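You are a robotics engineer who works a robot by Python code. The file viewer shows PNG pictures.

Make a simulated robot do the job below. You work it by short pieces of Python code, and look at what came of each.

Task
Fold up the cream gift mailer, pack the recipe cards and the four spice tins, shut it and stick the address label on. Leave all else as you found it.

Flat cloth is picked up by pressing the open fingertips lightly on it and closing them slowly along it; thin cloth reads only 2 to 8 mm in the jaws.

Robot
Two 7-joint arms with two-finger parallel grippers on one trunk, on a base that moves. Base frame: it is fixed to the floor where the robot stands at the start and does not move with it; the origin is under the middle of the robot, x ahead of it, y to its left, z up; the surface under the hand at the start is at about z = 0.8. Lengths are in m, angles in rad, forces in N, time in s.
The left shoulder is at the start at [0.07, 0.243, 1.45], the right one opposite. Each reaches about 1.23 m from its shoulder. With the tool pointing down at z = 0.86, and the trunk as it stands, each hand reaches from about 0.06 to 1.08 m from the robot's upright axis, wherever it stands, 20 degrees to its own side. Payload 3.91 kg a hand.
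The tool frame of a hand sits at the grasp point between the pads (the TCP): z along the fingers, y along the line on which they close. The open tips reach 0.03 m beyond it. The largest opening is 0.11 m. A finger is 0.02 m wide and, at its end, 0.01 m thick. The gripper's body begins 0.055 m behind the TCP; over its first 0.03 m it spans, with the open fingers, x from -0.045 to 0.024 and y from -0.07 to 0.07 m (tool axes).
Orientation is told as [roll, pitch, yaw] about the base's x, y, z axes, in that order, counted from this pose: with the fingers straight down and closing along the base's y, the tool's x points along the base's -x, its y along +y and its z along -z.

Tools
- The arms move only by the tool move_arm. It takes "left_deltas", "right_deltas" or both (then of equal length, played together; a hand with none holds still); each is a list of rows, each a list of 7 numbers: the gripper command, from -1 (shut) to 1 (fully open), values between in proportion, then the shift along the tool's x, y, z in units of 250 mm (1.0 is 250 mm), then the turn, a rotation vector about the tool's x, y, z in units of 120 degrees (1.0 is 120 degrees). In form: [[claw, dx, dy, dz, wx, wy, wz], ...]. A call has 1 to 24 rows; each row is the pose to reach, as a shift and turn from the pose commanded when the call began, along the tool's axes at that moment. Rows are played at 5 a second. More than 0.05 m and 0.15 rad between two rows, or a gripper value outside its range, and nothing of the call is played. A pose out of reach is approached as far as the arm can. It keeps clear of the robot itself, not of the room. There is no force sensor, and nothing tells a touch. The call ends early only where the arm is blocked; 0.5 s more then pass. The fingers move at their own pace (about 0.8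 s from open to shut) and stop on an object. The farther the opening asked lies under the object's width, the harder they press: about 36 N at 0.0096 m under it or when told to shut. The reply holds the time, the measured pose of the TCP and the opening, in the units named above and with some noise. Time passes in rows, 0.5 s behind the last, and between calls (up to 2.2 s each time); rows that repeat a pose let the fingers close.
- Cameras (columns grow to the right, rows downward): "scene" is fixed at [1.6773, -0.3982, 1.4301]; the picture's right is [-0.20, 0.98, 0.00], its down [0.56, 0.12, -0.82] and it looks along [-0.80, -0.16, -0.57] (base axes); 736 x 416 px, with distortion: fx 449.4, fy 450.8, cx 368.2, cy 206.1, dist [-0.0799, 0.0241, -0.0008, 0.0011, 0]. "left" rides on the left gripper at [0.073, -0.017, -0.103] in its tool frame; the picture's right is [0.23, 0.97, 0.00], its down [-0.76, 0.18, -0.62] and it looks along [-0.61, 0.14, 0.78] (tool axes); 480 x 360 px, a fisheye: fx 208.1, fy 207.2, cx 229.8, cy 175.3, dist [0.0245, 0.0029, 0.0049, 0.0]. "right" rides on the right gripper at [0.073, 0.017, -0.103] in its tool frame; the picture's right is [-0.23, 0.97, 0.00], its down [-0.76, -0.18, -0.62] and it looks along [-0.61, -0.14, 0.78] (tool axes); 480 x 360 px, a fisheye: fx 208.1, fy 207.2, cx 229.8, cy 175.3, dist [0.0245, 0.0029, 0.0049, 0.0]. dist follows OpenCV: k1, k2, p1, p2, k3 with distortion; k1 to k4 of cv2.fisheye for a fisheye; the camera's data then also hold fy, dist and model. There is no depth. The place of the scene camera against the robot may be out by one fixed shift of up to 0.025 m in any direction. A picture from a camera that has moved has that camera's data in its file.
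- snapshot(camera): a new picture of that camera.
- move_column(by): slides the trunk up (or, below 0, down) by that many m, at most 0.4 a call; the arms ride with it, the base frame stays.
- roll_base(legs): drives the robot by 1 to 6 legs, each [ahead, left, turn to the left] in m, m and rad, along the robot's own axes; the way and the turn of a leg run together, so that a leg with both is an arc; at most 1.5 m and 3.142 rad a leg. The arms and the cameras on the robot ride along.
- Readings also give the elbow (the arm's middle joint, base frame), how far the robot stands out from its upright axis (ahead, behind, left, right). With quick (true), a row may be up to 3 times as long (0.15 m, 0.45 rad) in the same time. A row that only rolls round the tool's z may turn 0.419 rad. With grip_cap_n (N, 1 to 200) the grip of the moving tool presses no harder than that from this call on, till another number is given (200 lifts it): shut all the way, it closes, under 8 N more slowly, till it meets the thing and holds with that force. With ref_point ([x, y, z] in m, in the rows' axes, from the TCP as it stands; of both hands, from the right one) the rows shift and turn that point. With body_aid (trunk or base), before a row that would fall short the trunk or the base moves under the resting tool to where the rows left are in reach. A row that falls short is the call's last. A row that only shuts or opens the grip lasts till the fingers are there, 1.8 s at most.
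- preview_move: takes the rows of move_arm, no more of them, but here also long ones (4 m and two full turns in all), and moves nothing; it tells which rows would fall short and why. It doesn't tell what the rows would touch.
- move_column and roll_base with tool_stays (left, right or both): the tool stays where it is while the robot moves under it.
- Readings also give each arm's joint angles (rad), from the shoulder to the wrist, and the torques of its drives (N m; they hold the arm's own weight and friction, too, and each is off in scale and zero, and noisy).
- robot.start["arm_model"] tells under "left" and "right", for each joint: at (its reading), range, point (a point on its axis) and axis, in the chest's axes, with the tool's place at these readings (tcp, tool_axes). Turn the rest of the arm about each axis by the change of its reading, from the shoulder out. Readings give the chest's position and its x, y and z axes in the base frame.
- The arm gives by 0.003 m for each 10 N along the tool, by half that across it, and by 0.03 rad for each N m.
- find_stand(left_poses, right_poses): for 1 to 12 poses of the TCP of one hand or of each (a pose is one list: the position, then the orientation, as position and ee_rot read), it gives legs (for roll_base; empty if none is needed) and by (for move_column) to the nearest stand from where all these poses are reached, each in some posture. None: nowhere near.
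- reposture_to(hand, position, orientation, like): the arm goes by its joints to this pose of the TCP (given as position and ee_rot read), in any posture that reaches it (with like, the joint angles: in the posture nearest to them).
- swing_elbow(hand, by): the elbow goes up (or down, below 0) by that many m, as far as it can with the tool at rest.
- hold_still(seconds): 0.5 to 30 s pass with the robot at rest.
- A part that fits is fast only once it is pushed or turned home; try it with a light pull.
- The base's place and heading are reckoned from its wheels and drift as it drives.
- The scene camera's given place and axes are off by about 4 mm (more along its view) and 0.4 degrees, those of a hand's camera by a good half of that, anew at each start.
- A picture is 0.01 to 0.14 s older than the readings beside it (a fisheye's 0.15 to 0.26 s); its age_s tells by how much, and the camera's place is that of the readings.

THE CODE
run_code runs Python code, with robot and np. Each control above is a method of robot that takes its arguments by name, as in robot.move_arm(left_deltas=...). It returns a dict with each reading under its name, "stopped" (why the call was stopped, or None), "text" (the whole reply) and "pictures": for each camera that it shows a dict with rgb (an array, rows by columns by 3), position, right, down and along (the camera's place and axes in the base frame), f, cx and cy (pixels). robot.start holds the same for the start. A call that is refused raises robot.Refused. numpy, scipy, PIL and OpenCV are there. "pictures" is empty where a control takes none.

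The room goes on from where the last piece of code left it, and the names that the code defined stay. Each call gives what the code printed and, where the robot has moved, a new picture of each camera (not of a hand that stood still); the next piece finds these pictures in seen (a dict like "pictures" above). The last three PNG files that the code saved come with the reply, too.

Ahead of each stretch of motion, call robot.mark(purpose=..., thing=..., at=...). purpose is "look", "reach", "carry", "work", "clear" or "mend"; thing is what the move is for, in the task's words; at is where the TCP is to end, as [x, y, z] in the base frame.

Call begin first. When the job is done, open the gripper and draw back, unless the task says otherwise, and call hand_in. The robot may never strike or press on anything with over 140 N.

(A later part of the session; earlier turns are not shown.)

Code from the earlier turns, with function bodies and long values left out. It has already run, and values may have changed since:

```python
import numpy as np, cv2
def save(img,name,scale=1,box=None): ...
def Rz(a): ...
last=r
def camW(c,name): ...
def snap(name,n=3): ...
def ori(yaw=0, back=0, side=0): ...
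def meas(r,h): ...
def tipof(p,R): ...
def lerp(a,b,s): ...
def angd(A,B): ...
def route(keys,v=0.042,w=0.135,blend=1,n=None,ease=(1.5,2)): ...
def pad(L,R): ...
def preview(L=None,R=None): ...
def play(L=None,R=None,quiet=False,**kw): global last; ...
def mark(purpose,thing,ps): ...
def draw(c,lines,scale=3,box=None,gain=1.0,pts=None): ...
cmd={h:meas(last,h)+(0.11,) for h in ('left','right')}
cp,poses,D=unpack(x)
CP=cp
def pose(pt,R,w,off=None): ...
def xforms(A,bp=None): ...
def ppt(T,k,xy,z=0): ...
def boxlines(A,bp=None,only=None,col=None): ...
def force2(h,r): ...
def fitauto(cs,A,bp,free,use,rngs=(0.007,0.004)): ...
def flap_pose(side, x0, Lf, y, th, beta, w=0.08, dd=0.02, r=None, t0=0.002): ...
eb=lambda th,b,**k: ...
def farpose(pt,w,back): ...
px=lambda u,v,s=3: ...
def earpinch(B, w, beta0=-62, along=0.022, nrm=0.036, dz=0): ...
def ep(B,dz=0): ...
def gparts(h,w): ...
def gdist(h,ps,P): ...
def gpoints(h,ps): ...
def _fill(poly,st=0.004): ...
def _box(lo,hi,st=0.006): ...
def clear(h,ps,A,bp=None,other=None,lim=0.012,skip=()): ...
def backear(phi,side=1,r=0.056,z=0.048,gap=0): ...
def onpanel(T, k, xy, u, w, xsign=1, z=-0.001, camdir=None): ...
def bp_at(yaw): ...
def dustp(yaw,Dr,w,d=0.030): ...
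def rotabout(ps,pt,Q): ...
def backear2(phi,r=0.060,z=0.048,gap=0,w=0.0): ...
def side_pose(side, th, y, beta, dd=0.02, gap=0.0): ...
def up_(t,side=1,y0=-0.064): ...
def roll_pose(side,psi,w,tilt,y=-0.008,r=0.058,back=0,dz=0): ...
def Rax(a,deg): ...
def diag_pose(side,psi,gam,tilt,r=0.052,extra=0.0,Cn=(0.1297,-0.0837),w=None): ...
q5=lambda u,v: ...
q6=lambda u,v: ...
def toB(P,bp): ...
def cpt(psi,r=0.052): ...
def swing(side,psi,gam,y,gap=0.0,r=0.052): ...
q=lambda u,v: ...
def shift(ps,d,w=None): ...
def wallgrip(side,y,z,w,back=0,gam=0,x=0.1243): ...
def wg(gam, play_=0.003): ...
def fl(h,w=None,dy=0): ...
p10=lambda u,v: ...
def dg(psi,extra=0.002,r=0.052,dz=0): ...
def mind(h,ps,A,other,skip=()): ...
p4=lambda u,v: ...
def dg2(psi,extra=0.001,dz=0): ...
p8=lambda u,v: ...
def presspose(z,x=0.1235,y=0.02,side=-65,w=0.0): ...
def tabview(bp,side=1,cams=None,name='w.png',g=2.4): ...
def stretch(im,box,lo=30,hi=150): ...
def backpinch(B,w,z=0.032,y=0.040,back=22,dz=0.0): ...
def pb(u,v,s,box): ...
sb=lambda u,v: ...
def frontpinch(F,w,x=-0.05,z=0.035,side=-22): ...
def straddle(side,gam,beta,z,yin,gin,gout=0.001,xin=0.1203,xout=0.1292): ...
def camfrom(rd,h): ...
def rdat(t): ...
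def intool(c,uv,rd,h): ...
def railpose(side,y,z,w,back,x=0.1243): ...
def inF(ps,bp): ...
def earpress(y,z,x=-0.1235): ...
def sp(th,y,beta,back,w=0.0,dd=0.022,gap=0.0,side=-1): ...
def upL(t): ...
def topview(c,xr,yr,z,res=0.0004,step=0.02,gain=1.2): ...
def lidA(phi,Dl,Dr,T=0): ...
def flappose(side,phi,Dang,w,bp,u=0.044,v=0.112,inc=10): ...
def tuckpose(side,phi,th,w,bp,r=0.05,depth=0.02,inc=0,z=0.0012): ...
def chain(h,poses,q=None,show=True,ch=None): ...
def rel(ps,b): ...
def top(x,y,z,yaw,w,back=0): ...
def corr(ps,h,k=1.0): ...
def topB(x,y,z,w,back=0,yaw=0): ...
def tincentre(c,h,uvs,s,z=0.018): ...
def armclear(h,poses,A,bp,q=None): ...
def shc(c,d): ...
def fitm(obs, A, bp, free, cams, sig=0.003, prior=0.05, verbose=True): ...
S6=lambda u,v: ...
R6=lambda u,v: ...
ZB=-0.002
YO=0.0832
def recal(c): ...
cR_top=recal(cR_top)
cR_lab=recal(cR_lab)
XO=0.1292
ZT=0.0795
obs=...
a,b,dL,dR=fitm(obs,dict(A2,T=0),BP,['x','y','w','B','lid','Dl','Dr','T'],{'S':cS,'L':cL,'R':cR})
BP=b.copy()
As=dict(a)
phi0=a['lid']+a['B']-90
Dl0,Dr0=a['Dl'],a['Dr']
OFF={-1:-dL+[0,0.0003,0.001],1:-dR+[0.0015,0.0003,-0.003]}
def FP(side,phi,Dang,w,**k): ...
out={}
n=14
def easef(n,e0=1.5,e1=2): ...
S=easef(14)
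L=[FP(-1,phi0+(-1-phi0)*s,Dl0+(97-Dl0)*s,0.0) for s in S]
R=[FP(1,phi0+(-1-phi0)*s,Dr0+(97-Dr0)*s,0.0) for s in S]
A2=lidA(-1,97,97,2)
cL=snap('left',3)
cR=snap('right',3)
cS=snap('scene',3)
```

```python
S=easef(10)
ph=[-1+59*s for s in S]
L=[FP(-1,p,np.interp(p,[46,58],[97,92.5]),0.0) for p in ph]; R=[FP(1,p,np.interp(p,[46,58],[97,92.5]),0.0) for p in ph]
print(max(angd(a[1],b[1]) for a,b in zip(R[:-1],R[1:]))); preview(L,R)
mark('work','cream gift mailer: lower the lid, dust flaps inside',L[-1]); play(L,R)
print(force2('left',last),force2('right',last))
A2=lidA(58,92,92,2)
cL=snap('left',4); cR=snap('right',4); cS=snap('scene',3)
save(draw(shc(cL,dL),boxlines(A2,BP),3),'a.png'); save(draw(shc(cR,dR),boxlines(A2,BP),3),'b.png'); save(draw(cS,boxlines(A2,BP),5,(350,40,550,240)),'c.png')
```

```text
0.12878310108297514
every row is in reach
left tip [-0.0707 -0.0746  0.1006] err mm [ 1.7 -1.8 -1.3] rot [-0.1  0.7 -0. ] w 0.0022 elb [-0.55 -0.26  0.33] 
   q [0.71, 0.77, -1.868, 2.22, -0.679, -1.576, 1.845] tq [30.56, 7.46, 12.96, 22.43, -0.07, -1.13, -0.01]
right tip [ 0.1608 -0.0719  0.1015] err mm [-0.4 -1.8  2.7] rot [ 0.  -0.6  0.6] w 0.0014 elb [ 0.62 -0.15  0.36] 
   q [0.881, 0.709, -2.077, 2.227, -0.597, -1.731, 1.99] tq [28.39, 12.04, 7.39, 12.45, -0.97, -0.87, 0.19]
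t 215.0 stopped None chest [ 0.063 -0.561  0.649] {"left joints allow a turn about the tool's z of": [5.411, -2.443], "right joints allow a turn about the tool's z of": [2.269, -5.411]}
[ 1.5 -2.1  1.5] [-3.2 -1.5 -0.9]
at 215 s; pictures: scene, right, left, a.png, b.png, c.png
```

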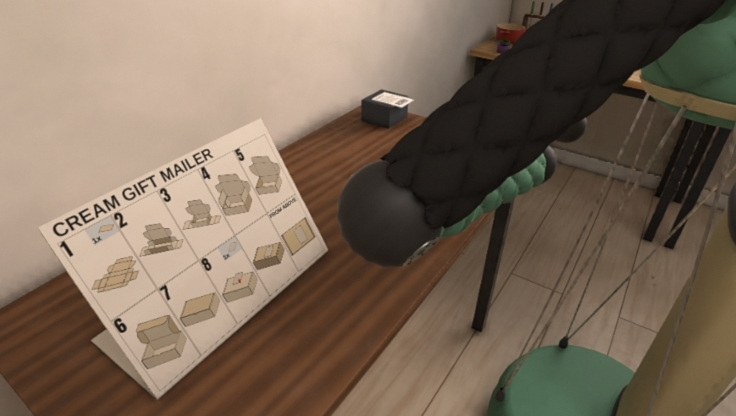

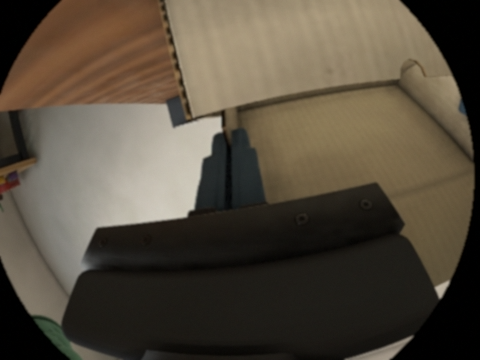

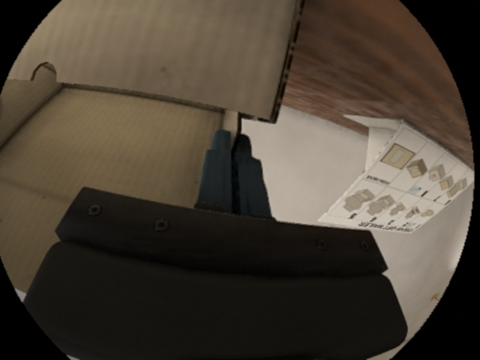

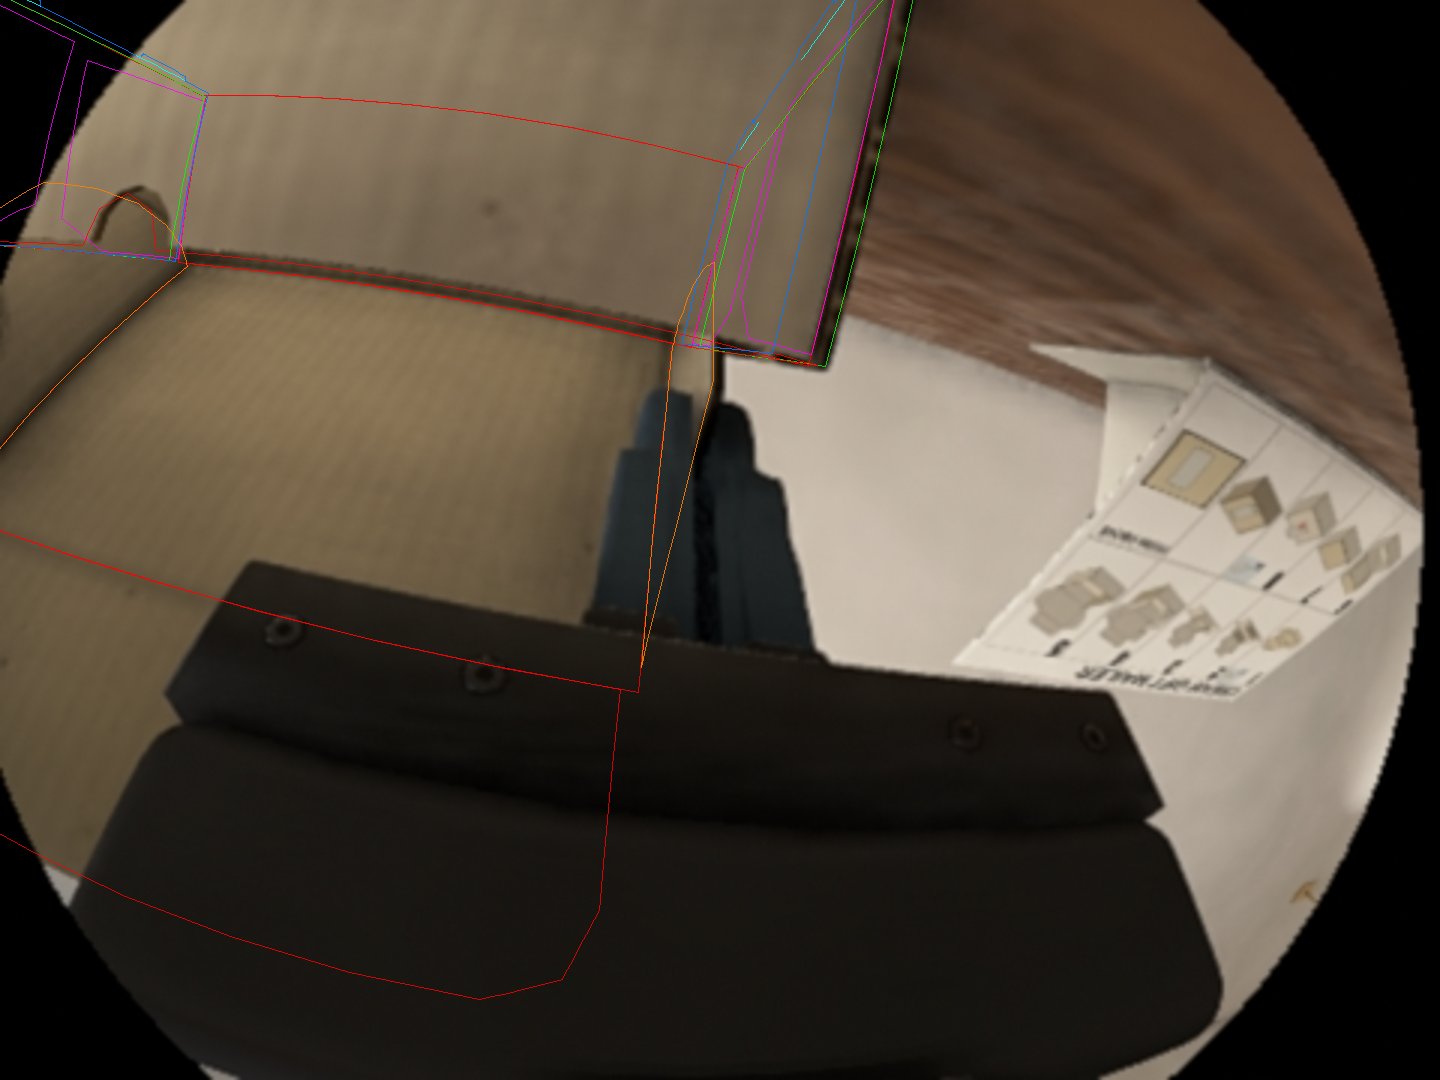

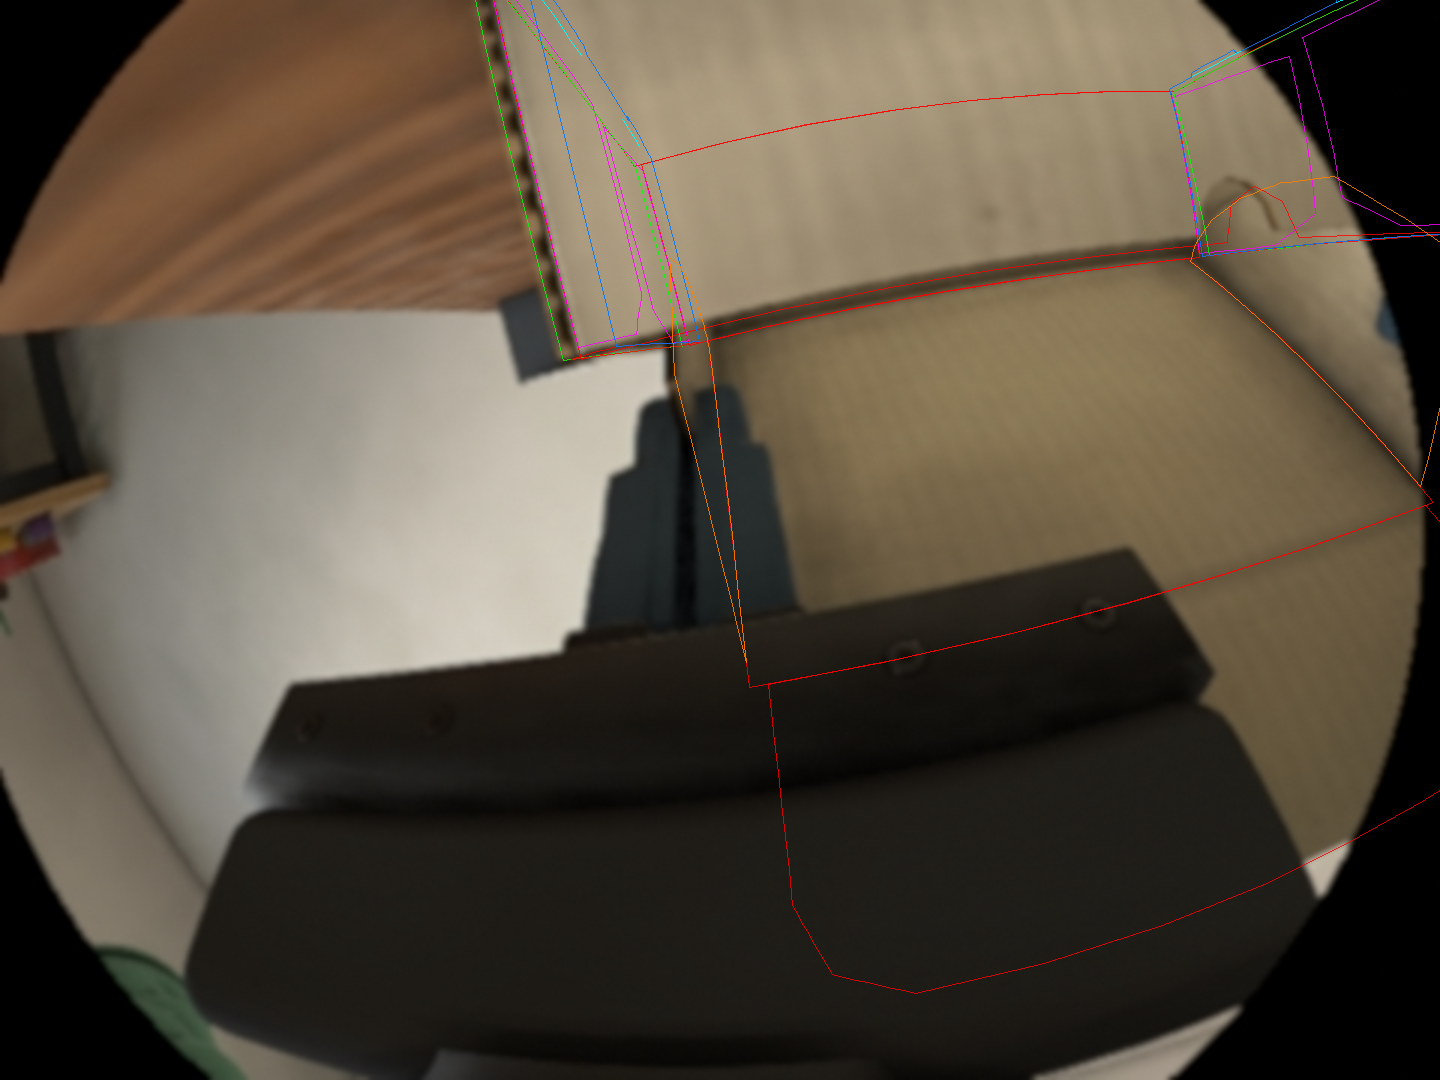

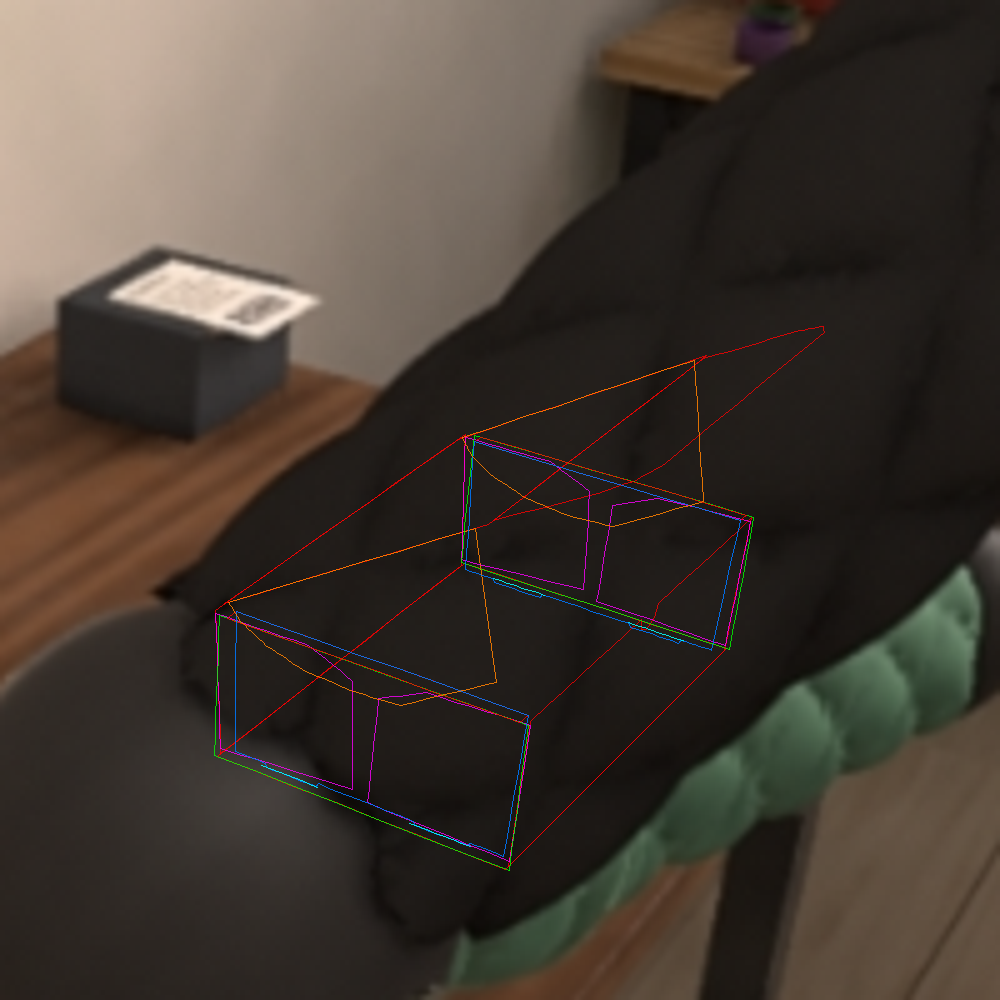

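```python
cS_lab=snap('scene',12)
def TP(phi,th,w,r=0.051,depth=0.020,bp=None): return shift(tuckpose(1,phi,th,w,BP if bp is None else bp,r=r,depth=depth,z=0.0),OFF[1])
c0=cmd['right']; zt=c0[1][:,2]
k1=shift(c0,-0.006*zt,0.016); k2=shift(c0,-0.045*zt+[0.004,0,0],0.018)
g=TP(58,2,0.026); pre=shift(g,[0.042,0,0],0.034)
def tiplerp(a,b,s,d=(0,0,0),w=None):
    m=lerp(a,b,s); t=tipof(a[0],a[1])*(1-s)+tipof(b[0],b[1])*s+np.array(d,float); return pose(t,m[1],m[2] if w is None else w)
R=route([c0,k1,k2,tiplerp(k2,pre,0.3,(0.028,-0.005,-0.008)),tiplerp(k2,pre,0.65,(0.028,-0.005,0)),pre,g],v=0.03,w=0.145,blend=0.6)
print(len(R),np.degrees(angd(c0[1],g[1])))
print([clear('right',shift(p,-OFF[1]),A2,BP,cmd['left']) for p in R]); print(armclear('right',R,A2,BP)); preview(None,R)
qs=chain('right',R[::3]+[R[-1]])
```

```text
19 117.12805292183593
[['Dr/tip- 6'], ['Dr/tip+ 8'], [], [], [], [], [], [], [], [], [], [], [], [], [], [], [], [], []]
(['box 126', 'box 147', 'box 169', 'box 184', 'box 199', 'box 214', 'box 227', 'box 235', 'box 242', 'box 246', 'box 250', 'box 252', 'box 250', 'box 248', 'box 246', 'box 242', 'box 227', 'box 205', 'box 198'], array([ 1.3816,  0.9106, -2.4803,  2.0809, -2.3295, -0.7799,  2.0502]))
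every row is in reach
right [ 0.88  0.71 -2.07  2.21 -0.59 -1.71  2.01] e 0.0 elb [ 0.61 -0.16  0.36] wr [ 0.16 -0.28  0.18]
right [ 0.91  0.77 -2.22  2.27 -0.83 -1.69  1.94] e 0.0001 elb [ 0.64 -0.17  0.38] wr [ 0.21 -0.32  0.18]
right [ 1.04  0.85 -2.43  2.21 -1.2  -1.5   1.89] e 0.0 elb [ 0.67 -0.16  0.44] wr [ 0.29 -0.32  0.15]
right [ 1.17  0.92 -2.53  2.16 -1.54 -1.27  1.87] e 0.0 elb [ 0.7  -0.17  0.49] wr [ 0.36 -0.28  0.14]
right [ 1.27  0.99 -2.53  2.11 -1.92 -1.02  1.93] e 0.0 elb [ 0.72 -0.18  0.53] wr [ 0.4  -0.22  0.15]
right [ 1.39  0.98 -2.53  2.07 -2.32 -0.85  2.07] e 0.0 elb [ 0.72 -0.16  0.57] wr [ 0.4  -0.14  0.18]
right [ 1.39  0.9  -2.49  2.08 -2.32 -0.79  2.04] e 0.0 elb [ 0.69 -0.13  0.56] wr [ 0.36 -0.13  0.19]
right [ 1.39  0.9  -2.49  2.08 -2.32 -0.79  2.04] e 0.0 elb [ 0.69 -0.13  0.56] wr [ 0.36 -0.13  0.19]
at 215 s; pictures: scene
```

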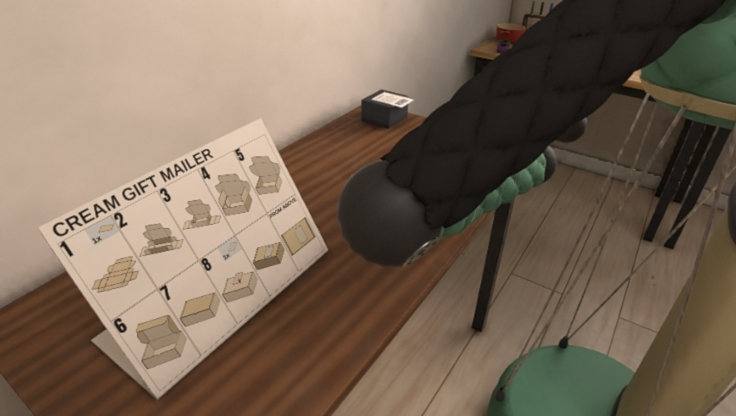

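```python
mark('reach','cream gift mailer: tuck flap',R[-1]); play(None,R)
cL=snap('left',4); cR=snap('right',6)
save(draw(shc(cL,dL),boxlines(A2,BP),2),'a.png'); save(draw(shc(cR,dR),boxlines(A2,BP),3),'b.png'); save(cR['rgb']*1.2,'c.png',3)
```

```text
left tip [-0.0711 -0.0745  0.1002] err mm [ 1.5 -1.7 -1.8] rot [0.2 0.5 0.3] w 0.002 elb [-0.54 -0.27  0.33] 
   q [0.71, 0.771, -1.868, 2.22, -0.682, -1.576, 1.852] tq [31.52, 5.5, 13.27, 22.0, -0.02, -0.58, -0.28]
right tip [ 0.1385 -0.1287  0.19  ] err mm [-0.8  1.7  2.1] rot [-0.  -0.5  0.1] w 0.0264 elb [ 0.73 -0.19  0.52] 
   q [1.22, 1.019, -2.248, 2.112, -2.527, -0.648, 2.204] tq [29.35, 9.1, 9.04, 9.63, 0.16, -0.85, 0.04]
t 219.3 stopped None chest [ 0.064 -0.561  0.648] {"right joints allow a turn about the tool's z of": [1.047, -5.411]}
at 219 s; pictures: scene, right, a.png, b.png, c.png
```

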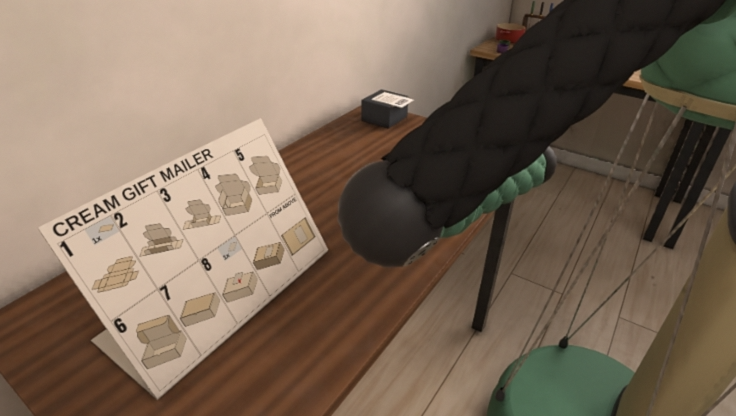

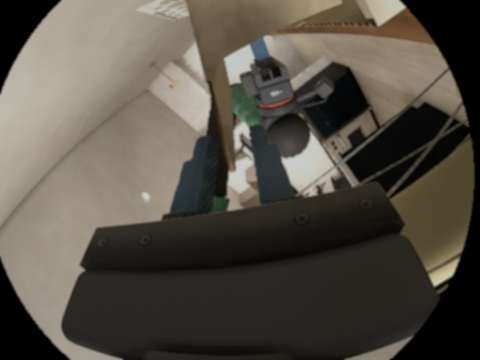

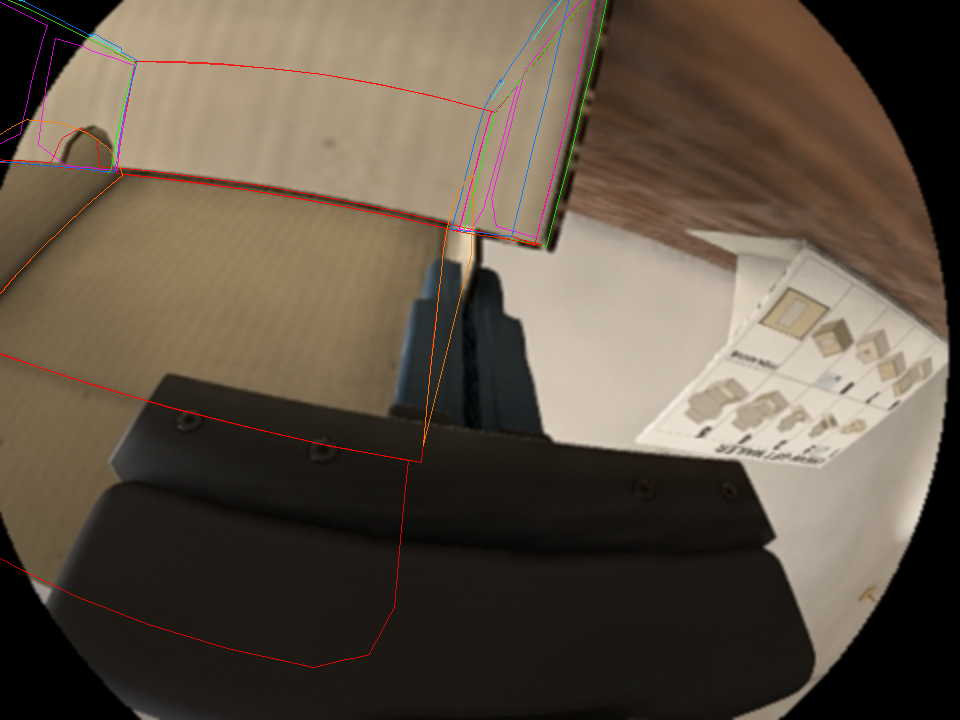

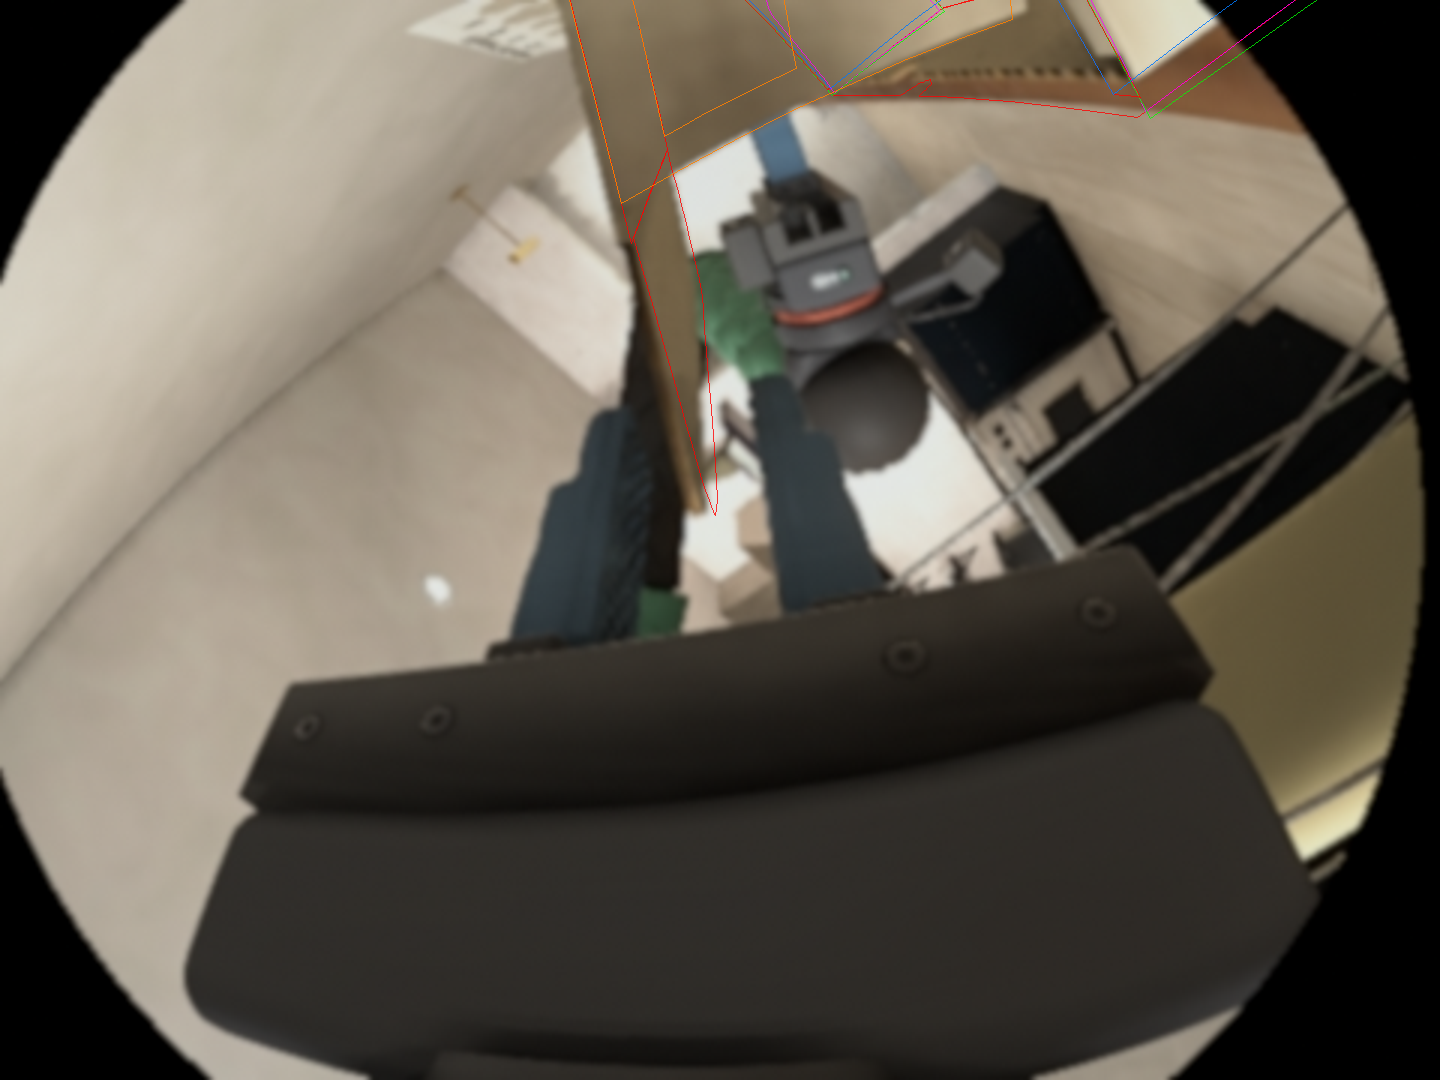

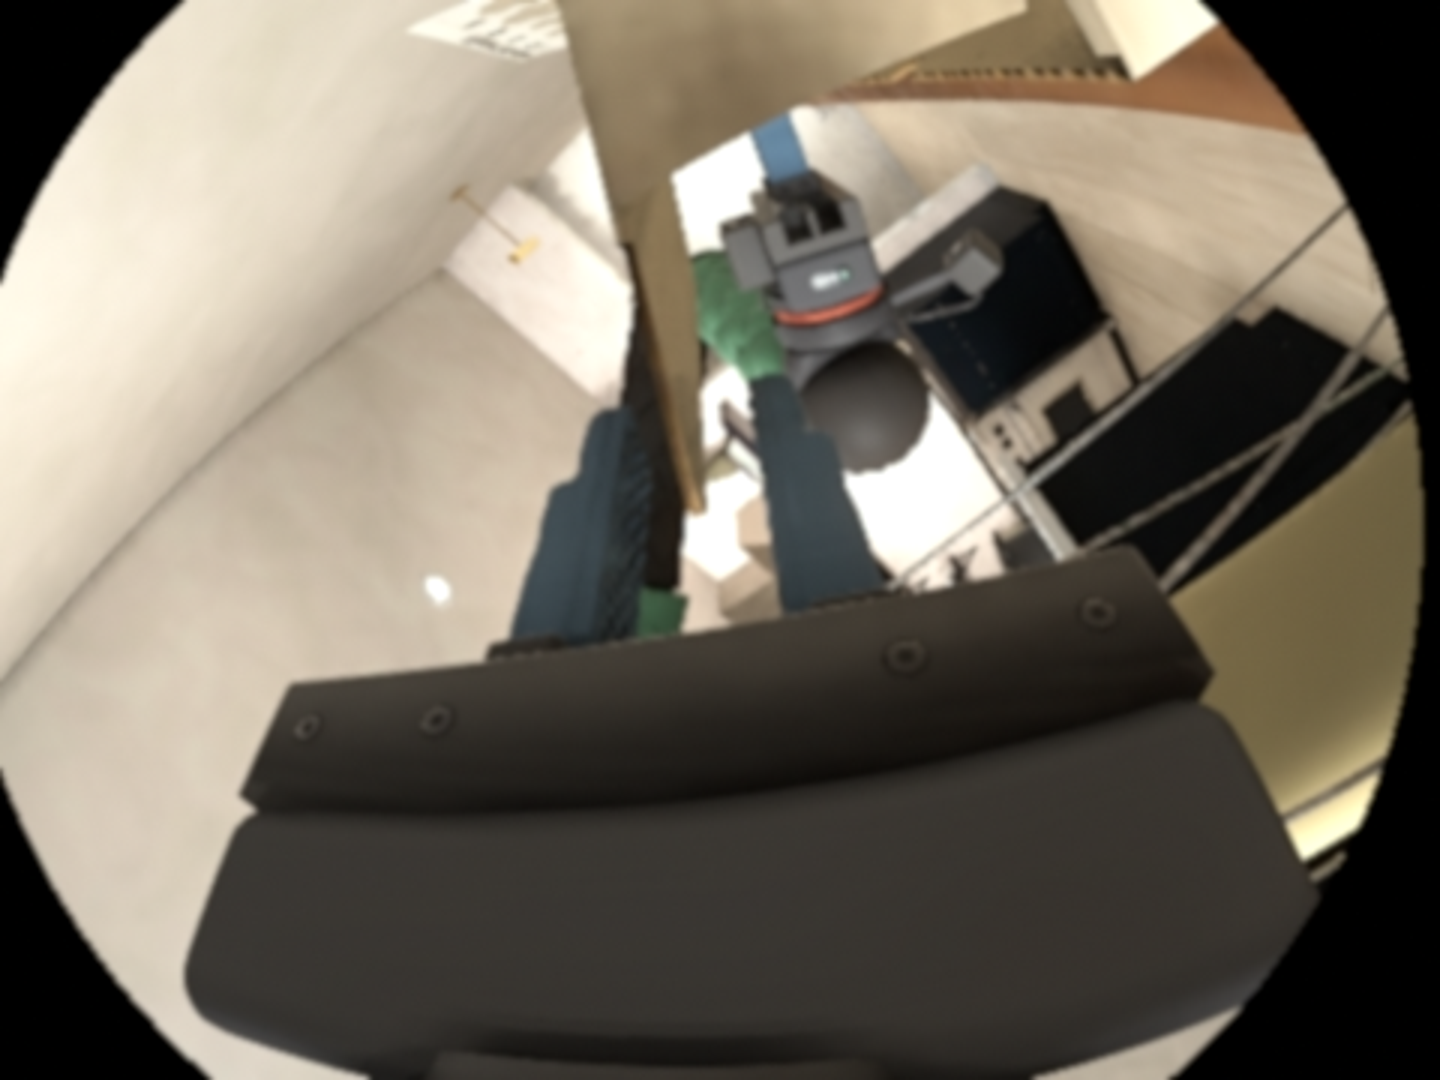

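```python
save(cR['rgb']*1.3,'a.png',6,(170,0,430,190)); save(cL['rgb']*1.5,'b.png',4,(0,0,330,260))
```

```text
at 219 s; pictures: a.png, b.png
```

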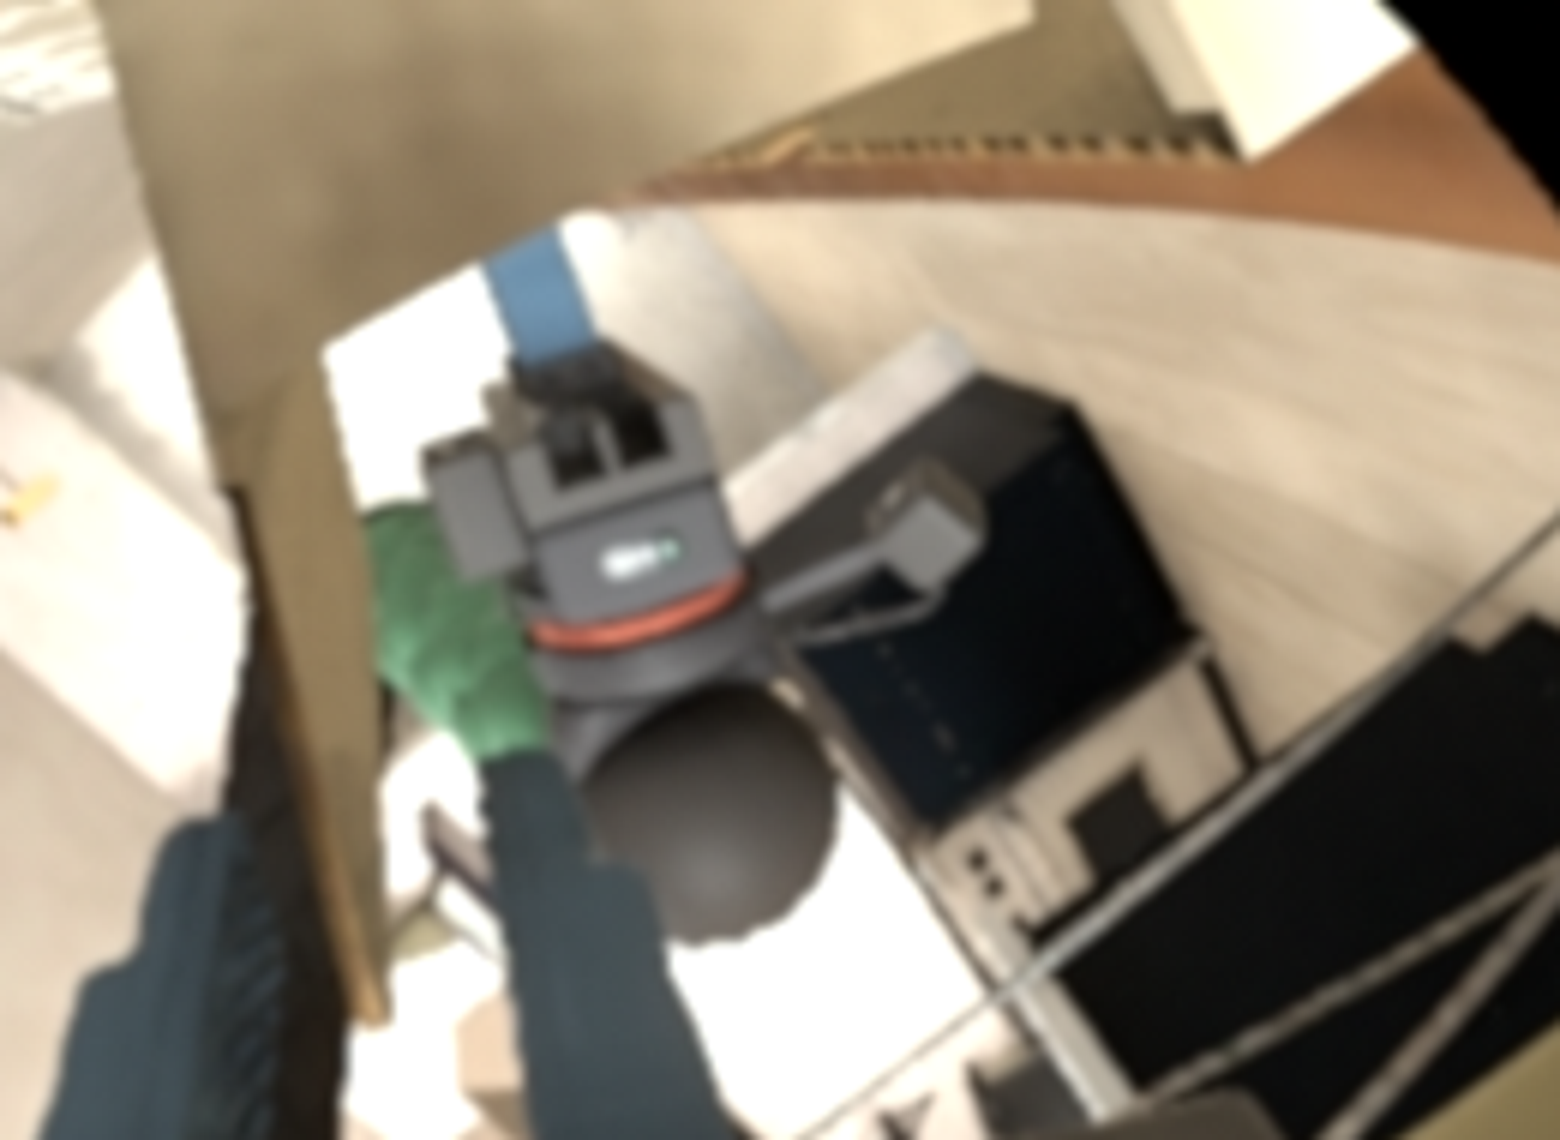

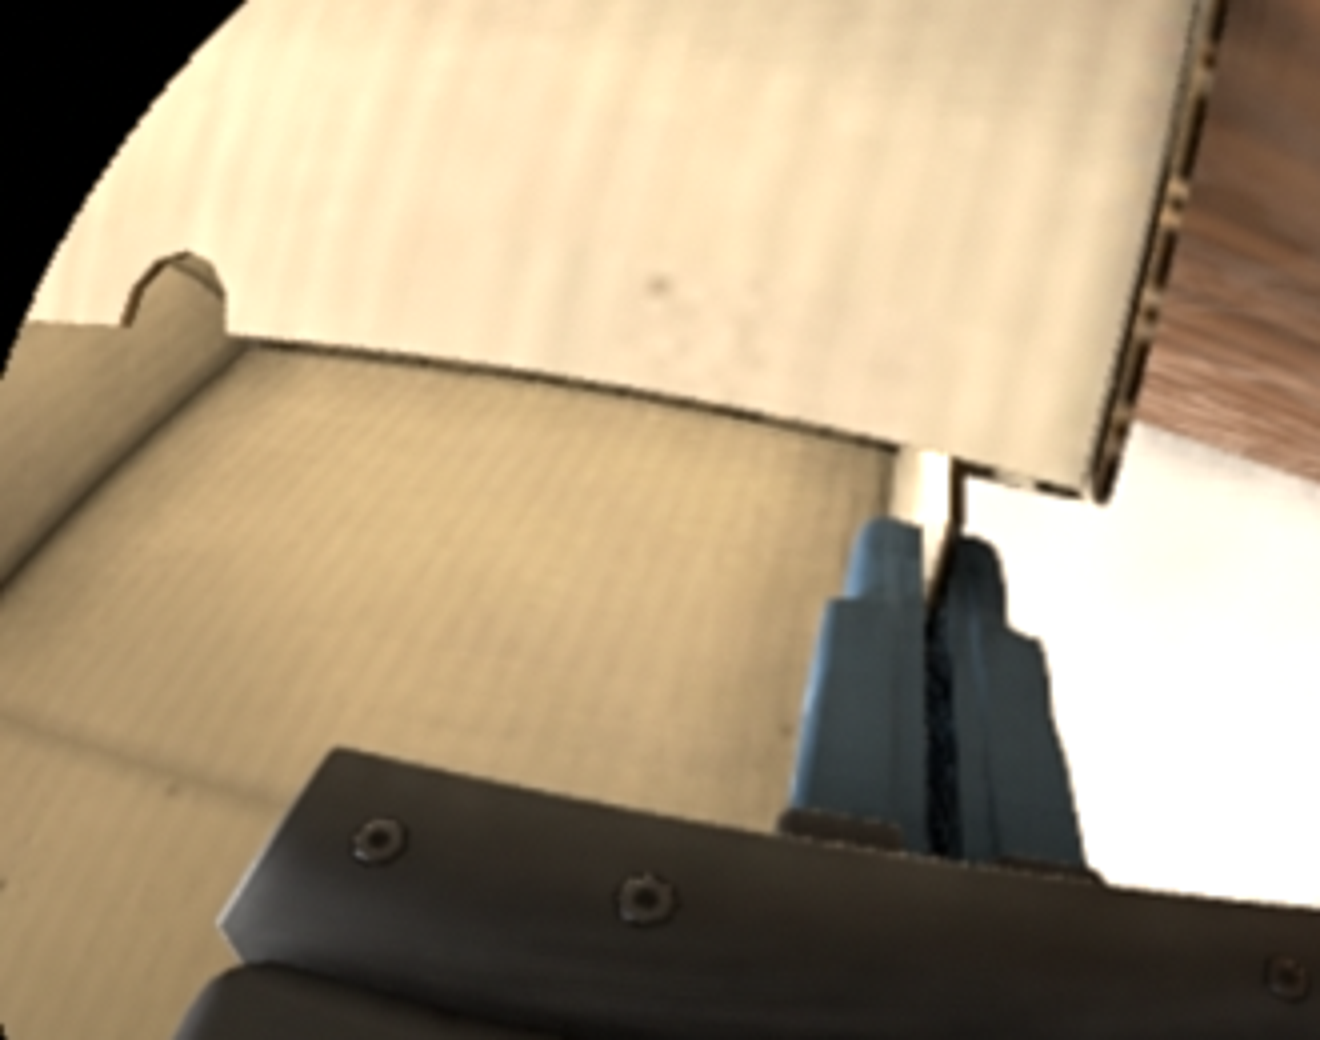

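```python
Rb6=lambda u,v:pb(u,v,6,(170,0)); L4=lambda u,v:pb(u,v,4,(0,0))
oR=[('R','lid',(0.117,0.3212,-0.0013),Rb6(225,487)),('R','lid',((0.117,0.2,-0.0013),(0.117,0.3,-0.0013)),Rb6(100,20)),('R','Dr',((0.189,0.29),(0.117,0.314)),Rb6(330,345)),('R','Dr',(0.189,0.29),Rb6(1033,18)),
    ('R','T',((0.112,0.33),(0.112,0.37)),Rb6(300,760)),('R','T',((-0.09,0.397),(0.09,0.397)),Rb6(382,800)),('R','T',((-0.112,0.33,0.0013),(-0.112,0.37,0.0013)),Rb6(350,440)),
    ('R','floor',(XO,-YO,0.0794),Rb6(1253,160)),('R','floor',((XO,-YO,0.08),(XO,-YO,0)),Rb6(1418,45)),('R','F',((0.1,-0.162),(-0.1,-0.162)),Rb6(1000,146)),('R','F',(0.01,-0.162),Rb6(805,148)),('R','floor',(0.1199,-0.079,0.0805),Rb6(1172,112))]
oL=[('L','floor',(-XO,-YO,0.0794),L4(1105,503)),('L','floor',((-XO,-YO,0.08),(-XO,-YO,0)),L4(1225,5)),('L','F',(-0.01,-0.162,-0.0013),L4(226,335)),('L','F',(0.01,-0.162,-0.0013),L4(124,327)),('L','Dl',(-0.189,0.29),L4(958,520)),
    ('L','lid',((0.117,0.2,0.0013),(0.117,0.3,0.0013)),L4(100,480)),('L','lid',((0.1,0.3212,0.0013),(-0.1,0.3212,0.0013)),L4(150,772))]
cams={'R':shc(cR,dR),'L':shc(cL,dL)}
a,b,d1,d2=fitm(oR+oL,A2,BP,['x','y','w','B','F','lid','Dr','Dl','T','rx','ry'],cams,sig=0.002,prior=0.3)
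a,b,d1,d2=fitm(oR+oL,A2,BP,['x','y','w','B','F','lid','Dr','Dl','T'],cams,sig=0.002,prior=0.3)
save(draw(shc(cR,dR+d2),boxlines(a,b),6,(170,0,430,190),1.2),'a.png')
p,Rm=meas(last,'right'); T=xforms(a,b); q=(tipof(p,Rm)+dR+d2-T['T'][1])@T['T'][0]; print('tip in tuck',q,'r',q[1]-D['ly'],'axes',(T['T'][0].T@Rm).round(3))
```

```text
res [ 0.1  0.2 -0.1 -0.7 -0.   0.4  1.9 -0.5 -0.3  1.9 -0.9  0.2 -0.1 -2.   1.  -0.4  0.8  0.4 -1.7  0.  -0.7  0.5  0.3  0.4 -0.1  0.3  0.3  0.7] 
 [ 0.0448 -0.0352  0.002   0.0156] {'B': 89.8, 'F': 89.4, 'lid': 58.1, 'Dr': 86.7, 'Dl': 91.7, 'T': -1.5, 'rx': 0.8, 'ry': 0.1} dL [ 0.0007  0.0012 -0.0014] dR [-0.0006 -0.0018 -0.0007]
res [-0.6 -0.1  0.3 -1.   0.1  1.8  1.3 -0.5 -0.1  1.8 -1.  -0.1 -0.1 -2.   1.1 -0.6  0.5  0.2 -1.8 -0.2 -0.8  1.   0.3  1.   0.  -0.1 -0.1  1. ] 
 [ 0.0452 -0.0361  0.002   0.0186] {'B': 90.6, 'F': 89.3, 'lid': 57.3, 'Dr': 87.7, 'Dl': 91.8, 'T': -0.8} dL [ 0.0011  0.0011 -0.0005] dR [-0.001  -0.0017  0.0002]
tip in tuck [0.0924 0.3702 0.0028] r 0.048987652326320796 axes [[ 0.009  0.005 -1.   ]
 [-0.999 -0.049 -0.01 ]
 [-0.049  0.999  0.005]]
at 219 s; pictures: a.png
```

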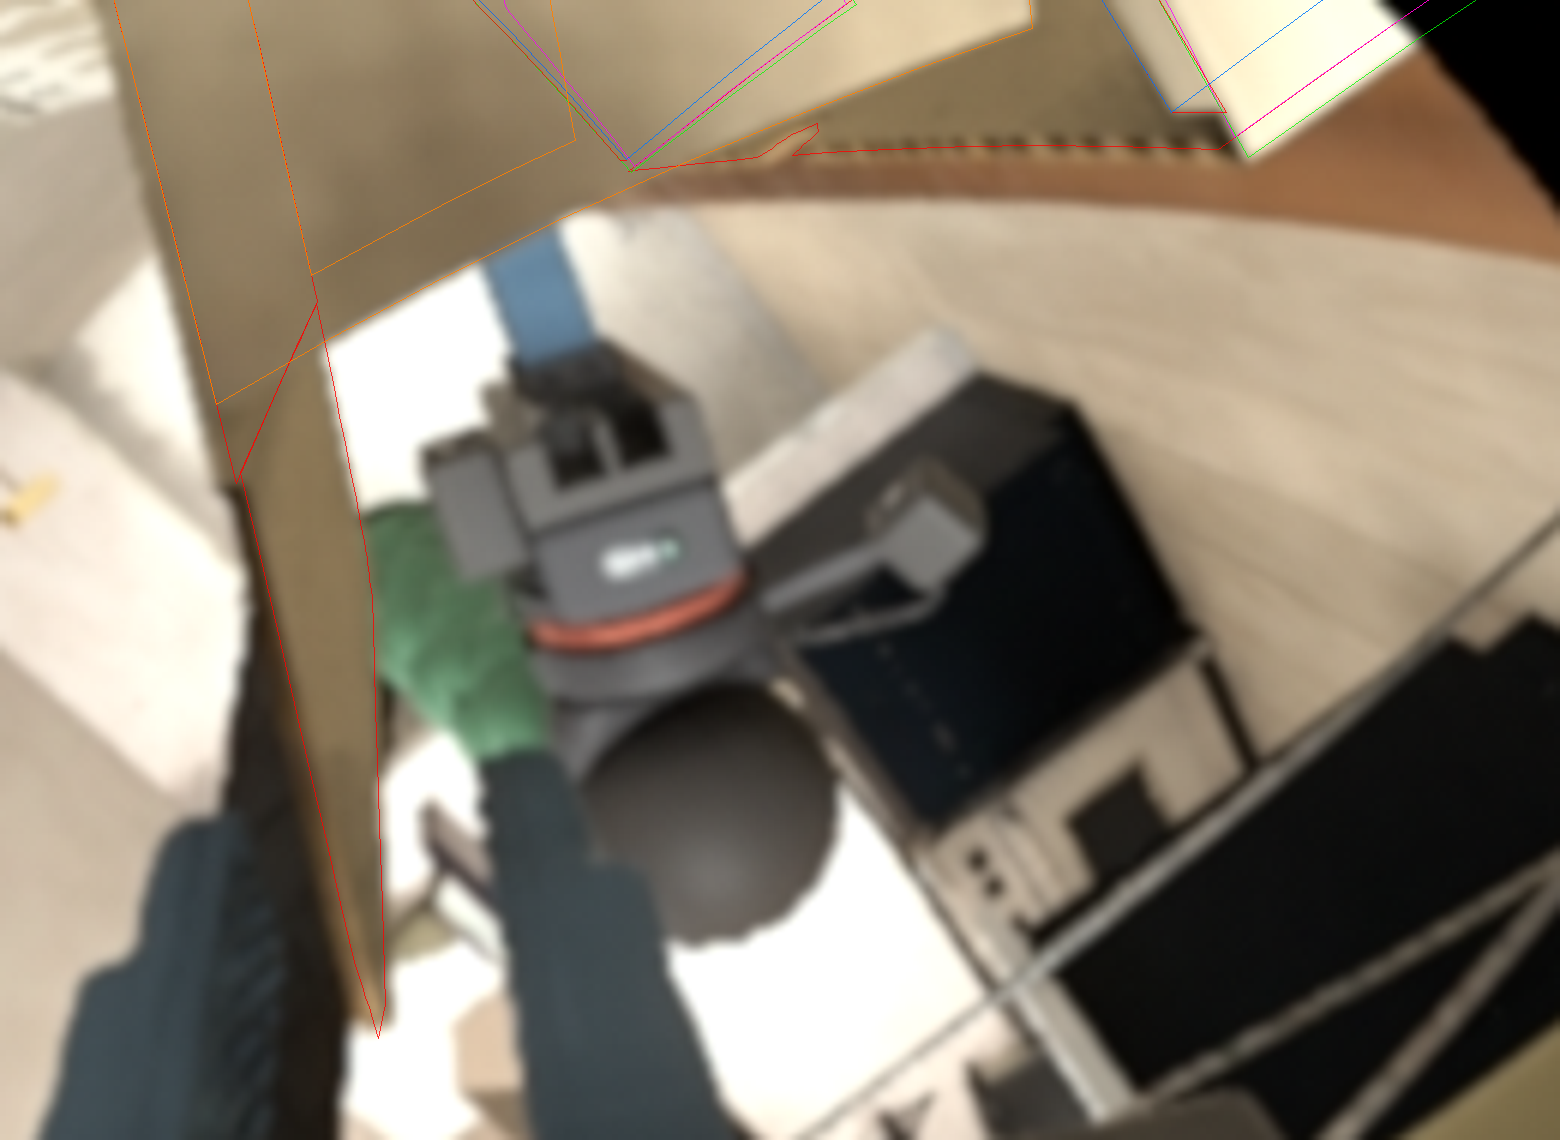

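```python
BP=b.copy(); As=dict(a); dL=dL+d1; dR=dR+d2; phi1=a['lid']+a['B']-90; th1=a['T']; print(phi1,th1)
OFF[1]=-dR-np.array([-0.0008,0.0015,0.0021]); OFF[-1]=-dL+[0,0.0005,0.001]
def TP(phi,th,w,r=0.053,depth=0.020,bp=None): return shift(tuckpose(1,phi,th,w,BP if bp is None else bp,r=r,depth=depth,z=0.0),OFF[1])
g=TP(phi1,th1,0.012)
R=[g,shift(g,[0,0,0],0.0)]
mark('reach','cream gift mailer: tuck flap',g); play(None,R)
cR=snap('right',4); save(draw(shc(cR,dR),boxlines(As,BP),3),'a.png')
# left hand: let go, and go over the lid
def lidpt(phi,v,x,off=0.0013,A=None,bp=None):
    T=xforms(lidA(phi,90,90,100) if A is None else A,BP if bp is None else bp); return ppt(T,'lid',(x,D['bw']+v),-off)
c0=cmd['left']; zt=c0[1][:,2]
k1=shift(c0,-0.006*zt,0.016); k2=shift(c0,-0.045*zt+[-0.004,0,0],0.018)
hovL=pose(lidpt(58,0.115,-0.035)+[0,0,0.022]+OFF[-1],Rz(BP[3])@ori(0,8,0),0.0)
L=route([c0,k1,k2,tiplerp(k2,hovL,0.25,(-0.055,-0.012,0.02)),tiplerp(k2,hovL,0.6,(-0.06,-0.0,0.055)),tiplerp(k2,hovL,0.9,(-0.02,0,0.03)),hovL],v=0.035,w=0.14,blend=0.6)
S=easef(14); R=[cmd['right']]*5+[TP(phi1-1*s,th1+(102.5-th1)*s,0.0) for s in S]
L_,R_,n=pad(L,R); print(len(L),len(R))
for i in range(n):
    th=th1+(102.5-th1)*(S[i-5] if i>=5 else 0); A=lidA(phi1,90,88,th)
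    print(i,round(th),clear('left',shift(L_[i],dL),A,BP,R_[i],lim=0.015),clear('right',shift(R_[i],-OFF[1]),A,BP,skip=('T',)))
print(armclear('left',L,As,BP)[0]); preview(L,R)
```

```text
57.959304964916186 -0.7767828016131004
left tip [-0.0712 -0.0744  0.1002] err mm [ 1.3 -1.6 -1.7] rot [0.1 0.5 0.3] w 0.002 elb [-0.55 -0.27  0.33] 
   q [0.71, 0.771, -1.868, 2.22, -0.682, -1.576, 1.852] tq [30.52, 5.63, 13.53, 22.23, -0.19, -0.38, -0.18]
right tip [ 0.1387 -0.1299  0.195 ] err mm [-0.7  2.1  2.6] rot [ 0.2 -0.2  0.1] w 0.0015 elb [ 0.73 -0.18  0.53] 
   q [1.237, 1.016, -2.264, 2.117, -2.524, -0.656, 2.25] tq [29.56, 9.16, 9.43, 10.2, 0.06, -1.06, -0.11]
t 220.0 stopped None chest [ 0.064 -0.561  0.648] {"right joints allow a turn about the tool's z of": [0.873, -5.411]}
12 19
0 -1 ['T/mot 14', 'Sl/tip+ 13', 'tl/tip+ 13', 'Il/tip+ 13', 'Dl/tip+ 1'] []
1 -1 ['Dl/tip+ 8'] []
2 -1 [] []
3 -1 ['T/rail 10'] []
4 -1 ['lid/tip- 13', 'T/fin- 12'] []
5 2 ['lid/tip- 10', 'T/tip- 10'] []
6 10 [] []
7 18 [] []
8 27 [] []
9 35 [] []
10 43 [] []
11 52 ['lid/tip- 15'] []
12 60 ['lid/tip- 15'] []
13 69 ['lid/tip- 15'] []
14 77 ['lid/tip- 15'] []
15 86 ['lid/tip- 15'] ['Dr/fin+ 8']
16 94 ['lid/tip- 15'] ['Dr/fin+ 2']
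17 100 ['lid/tip- 15'] ['Dr/tip+ 1']
18 102 ['lid/tip- 15'] ['Dr/tip+ -1']
['box 127', 'box 149', 'box 158', 'box 158', 'box 159', 'box 164', 'box 180', 'box 187', 'box 192', 'box 197', 'box 190', 'box 187']
every row is in reach
at 220 s; pictures: scene, right, a.png
```

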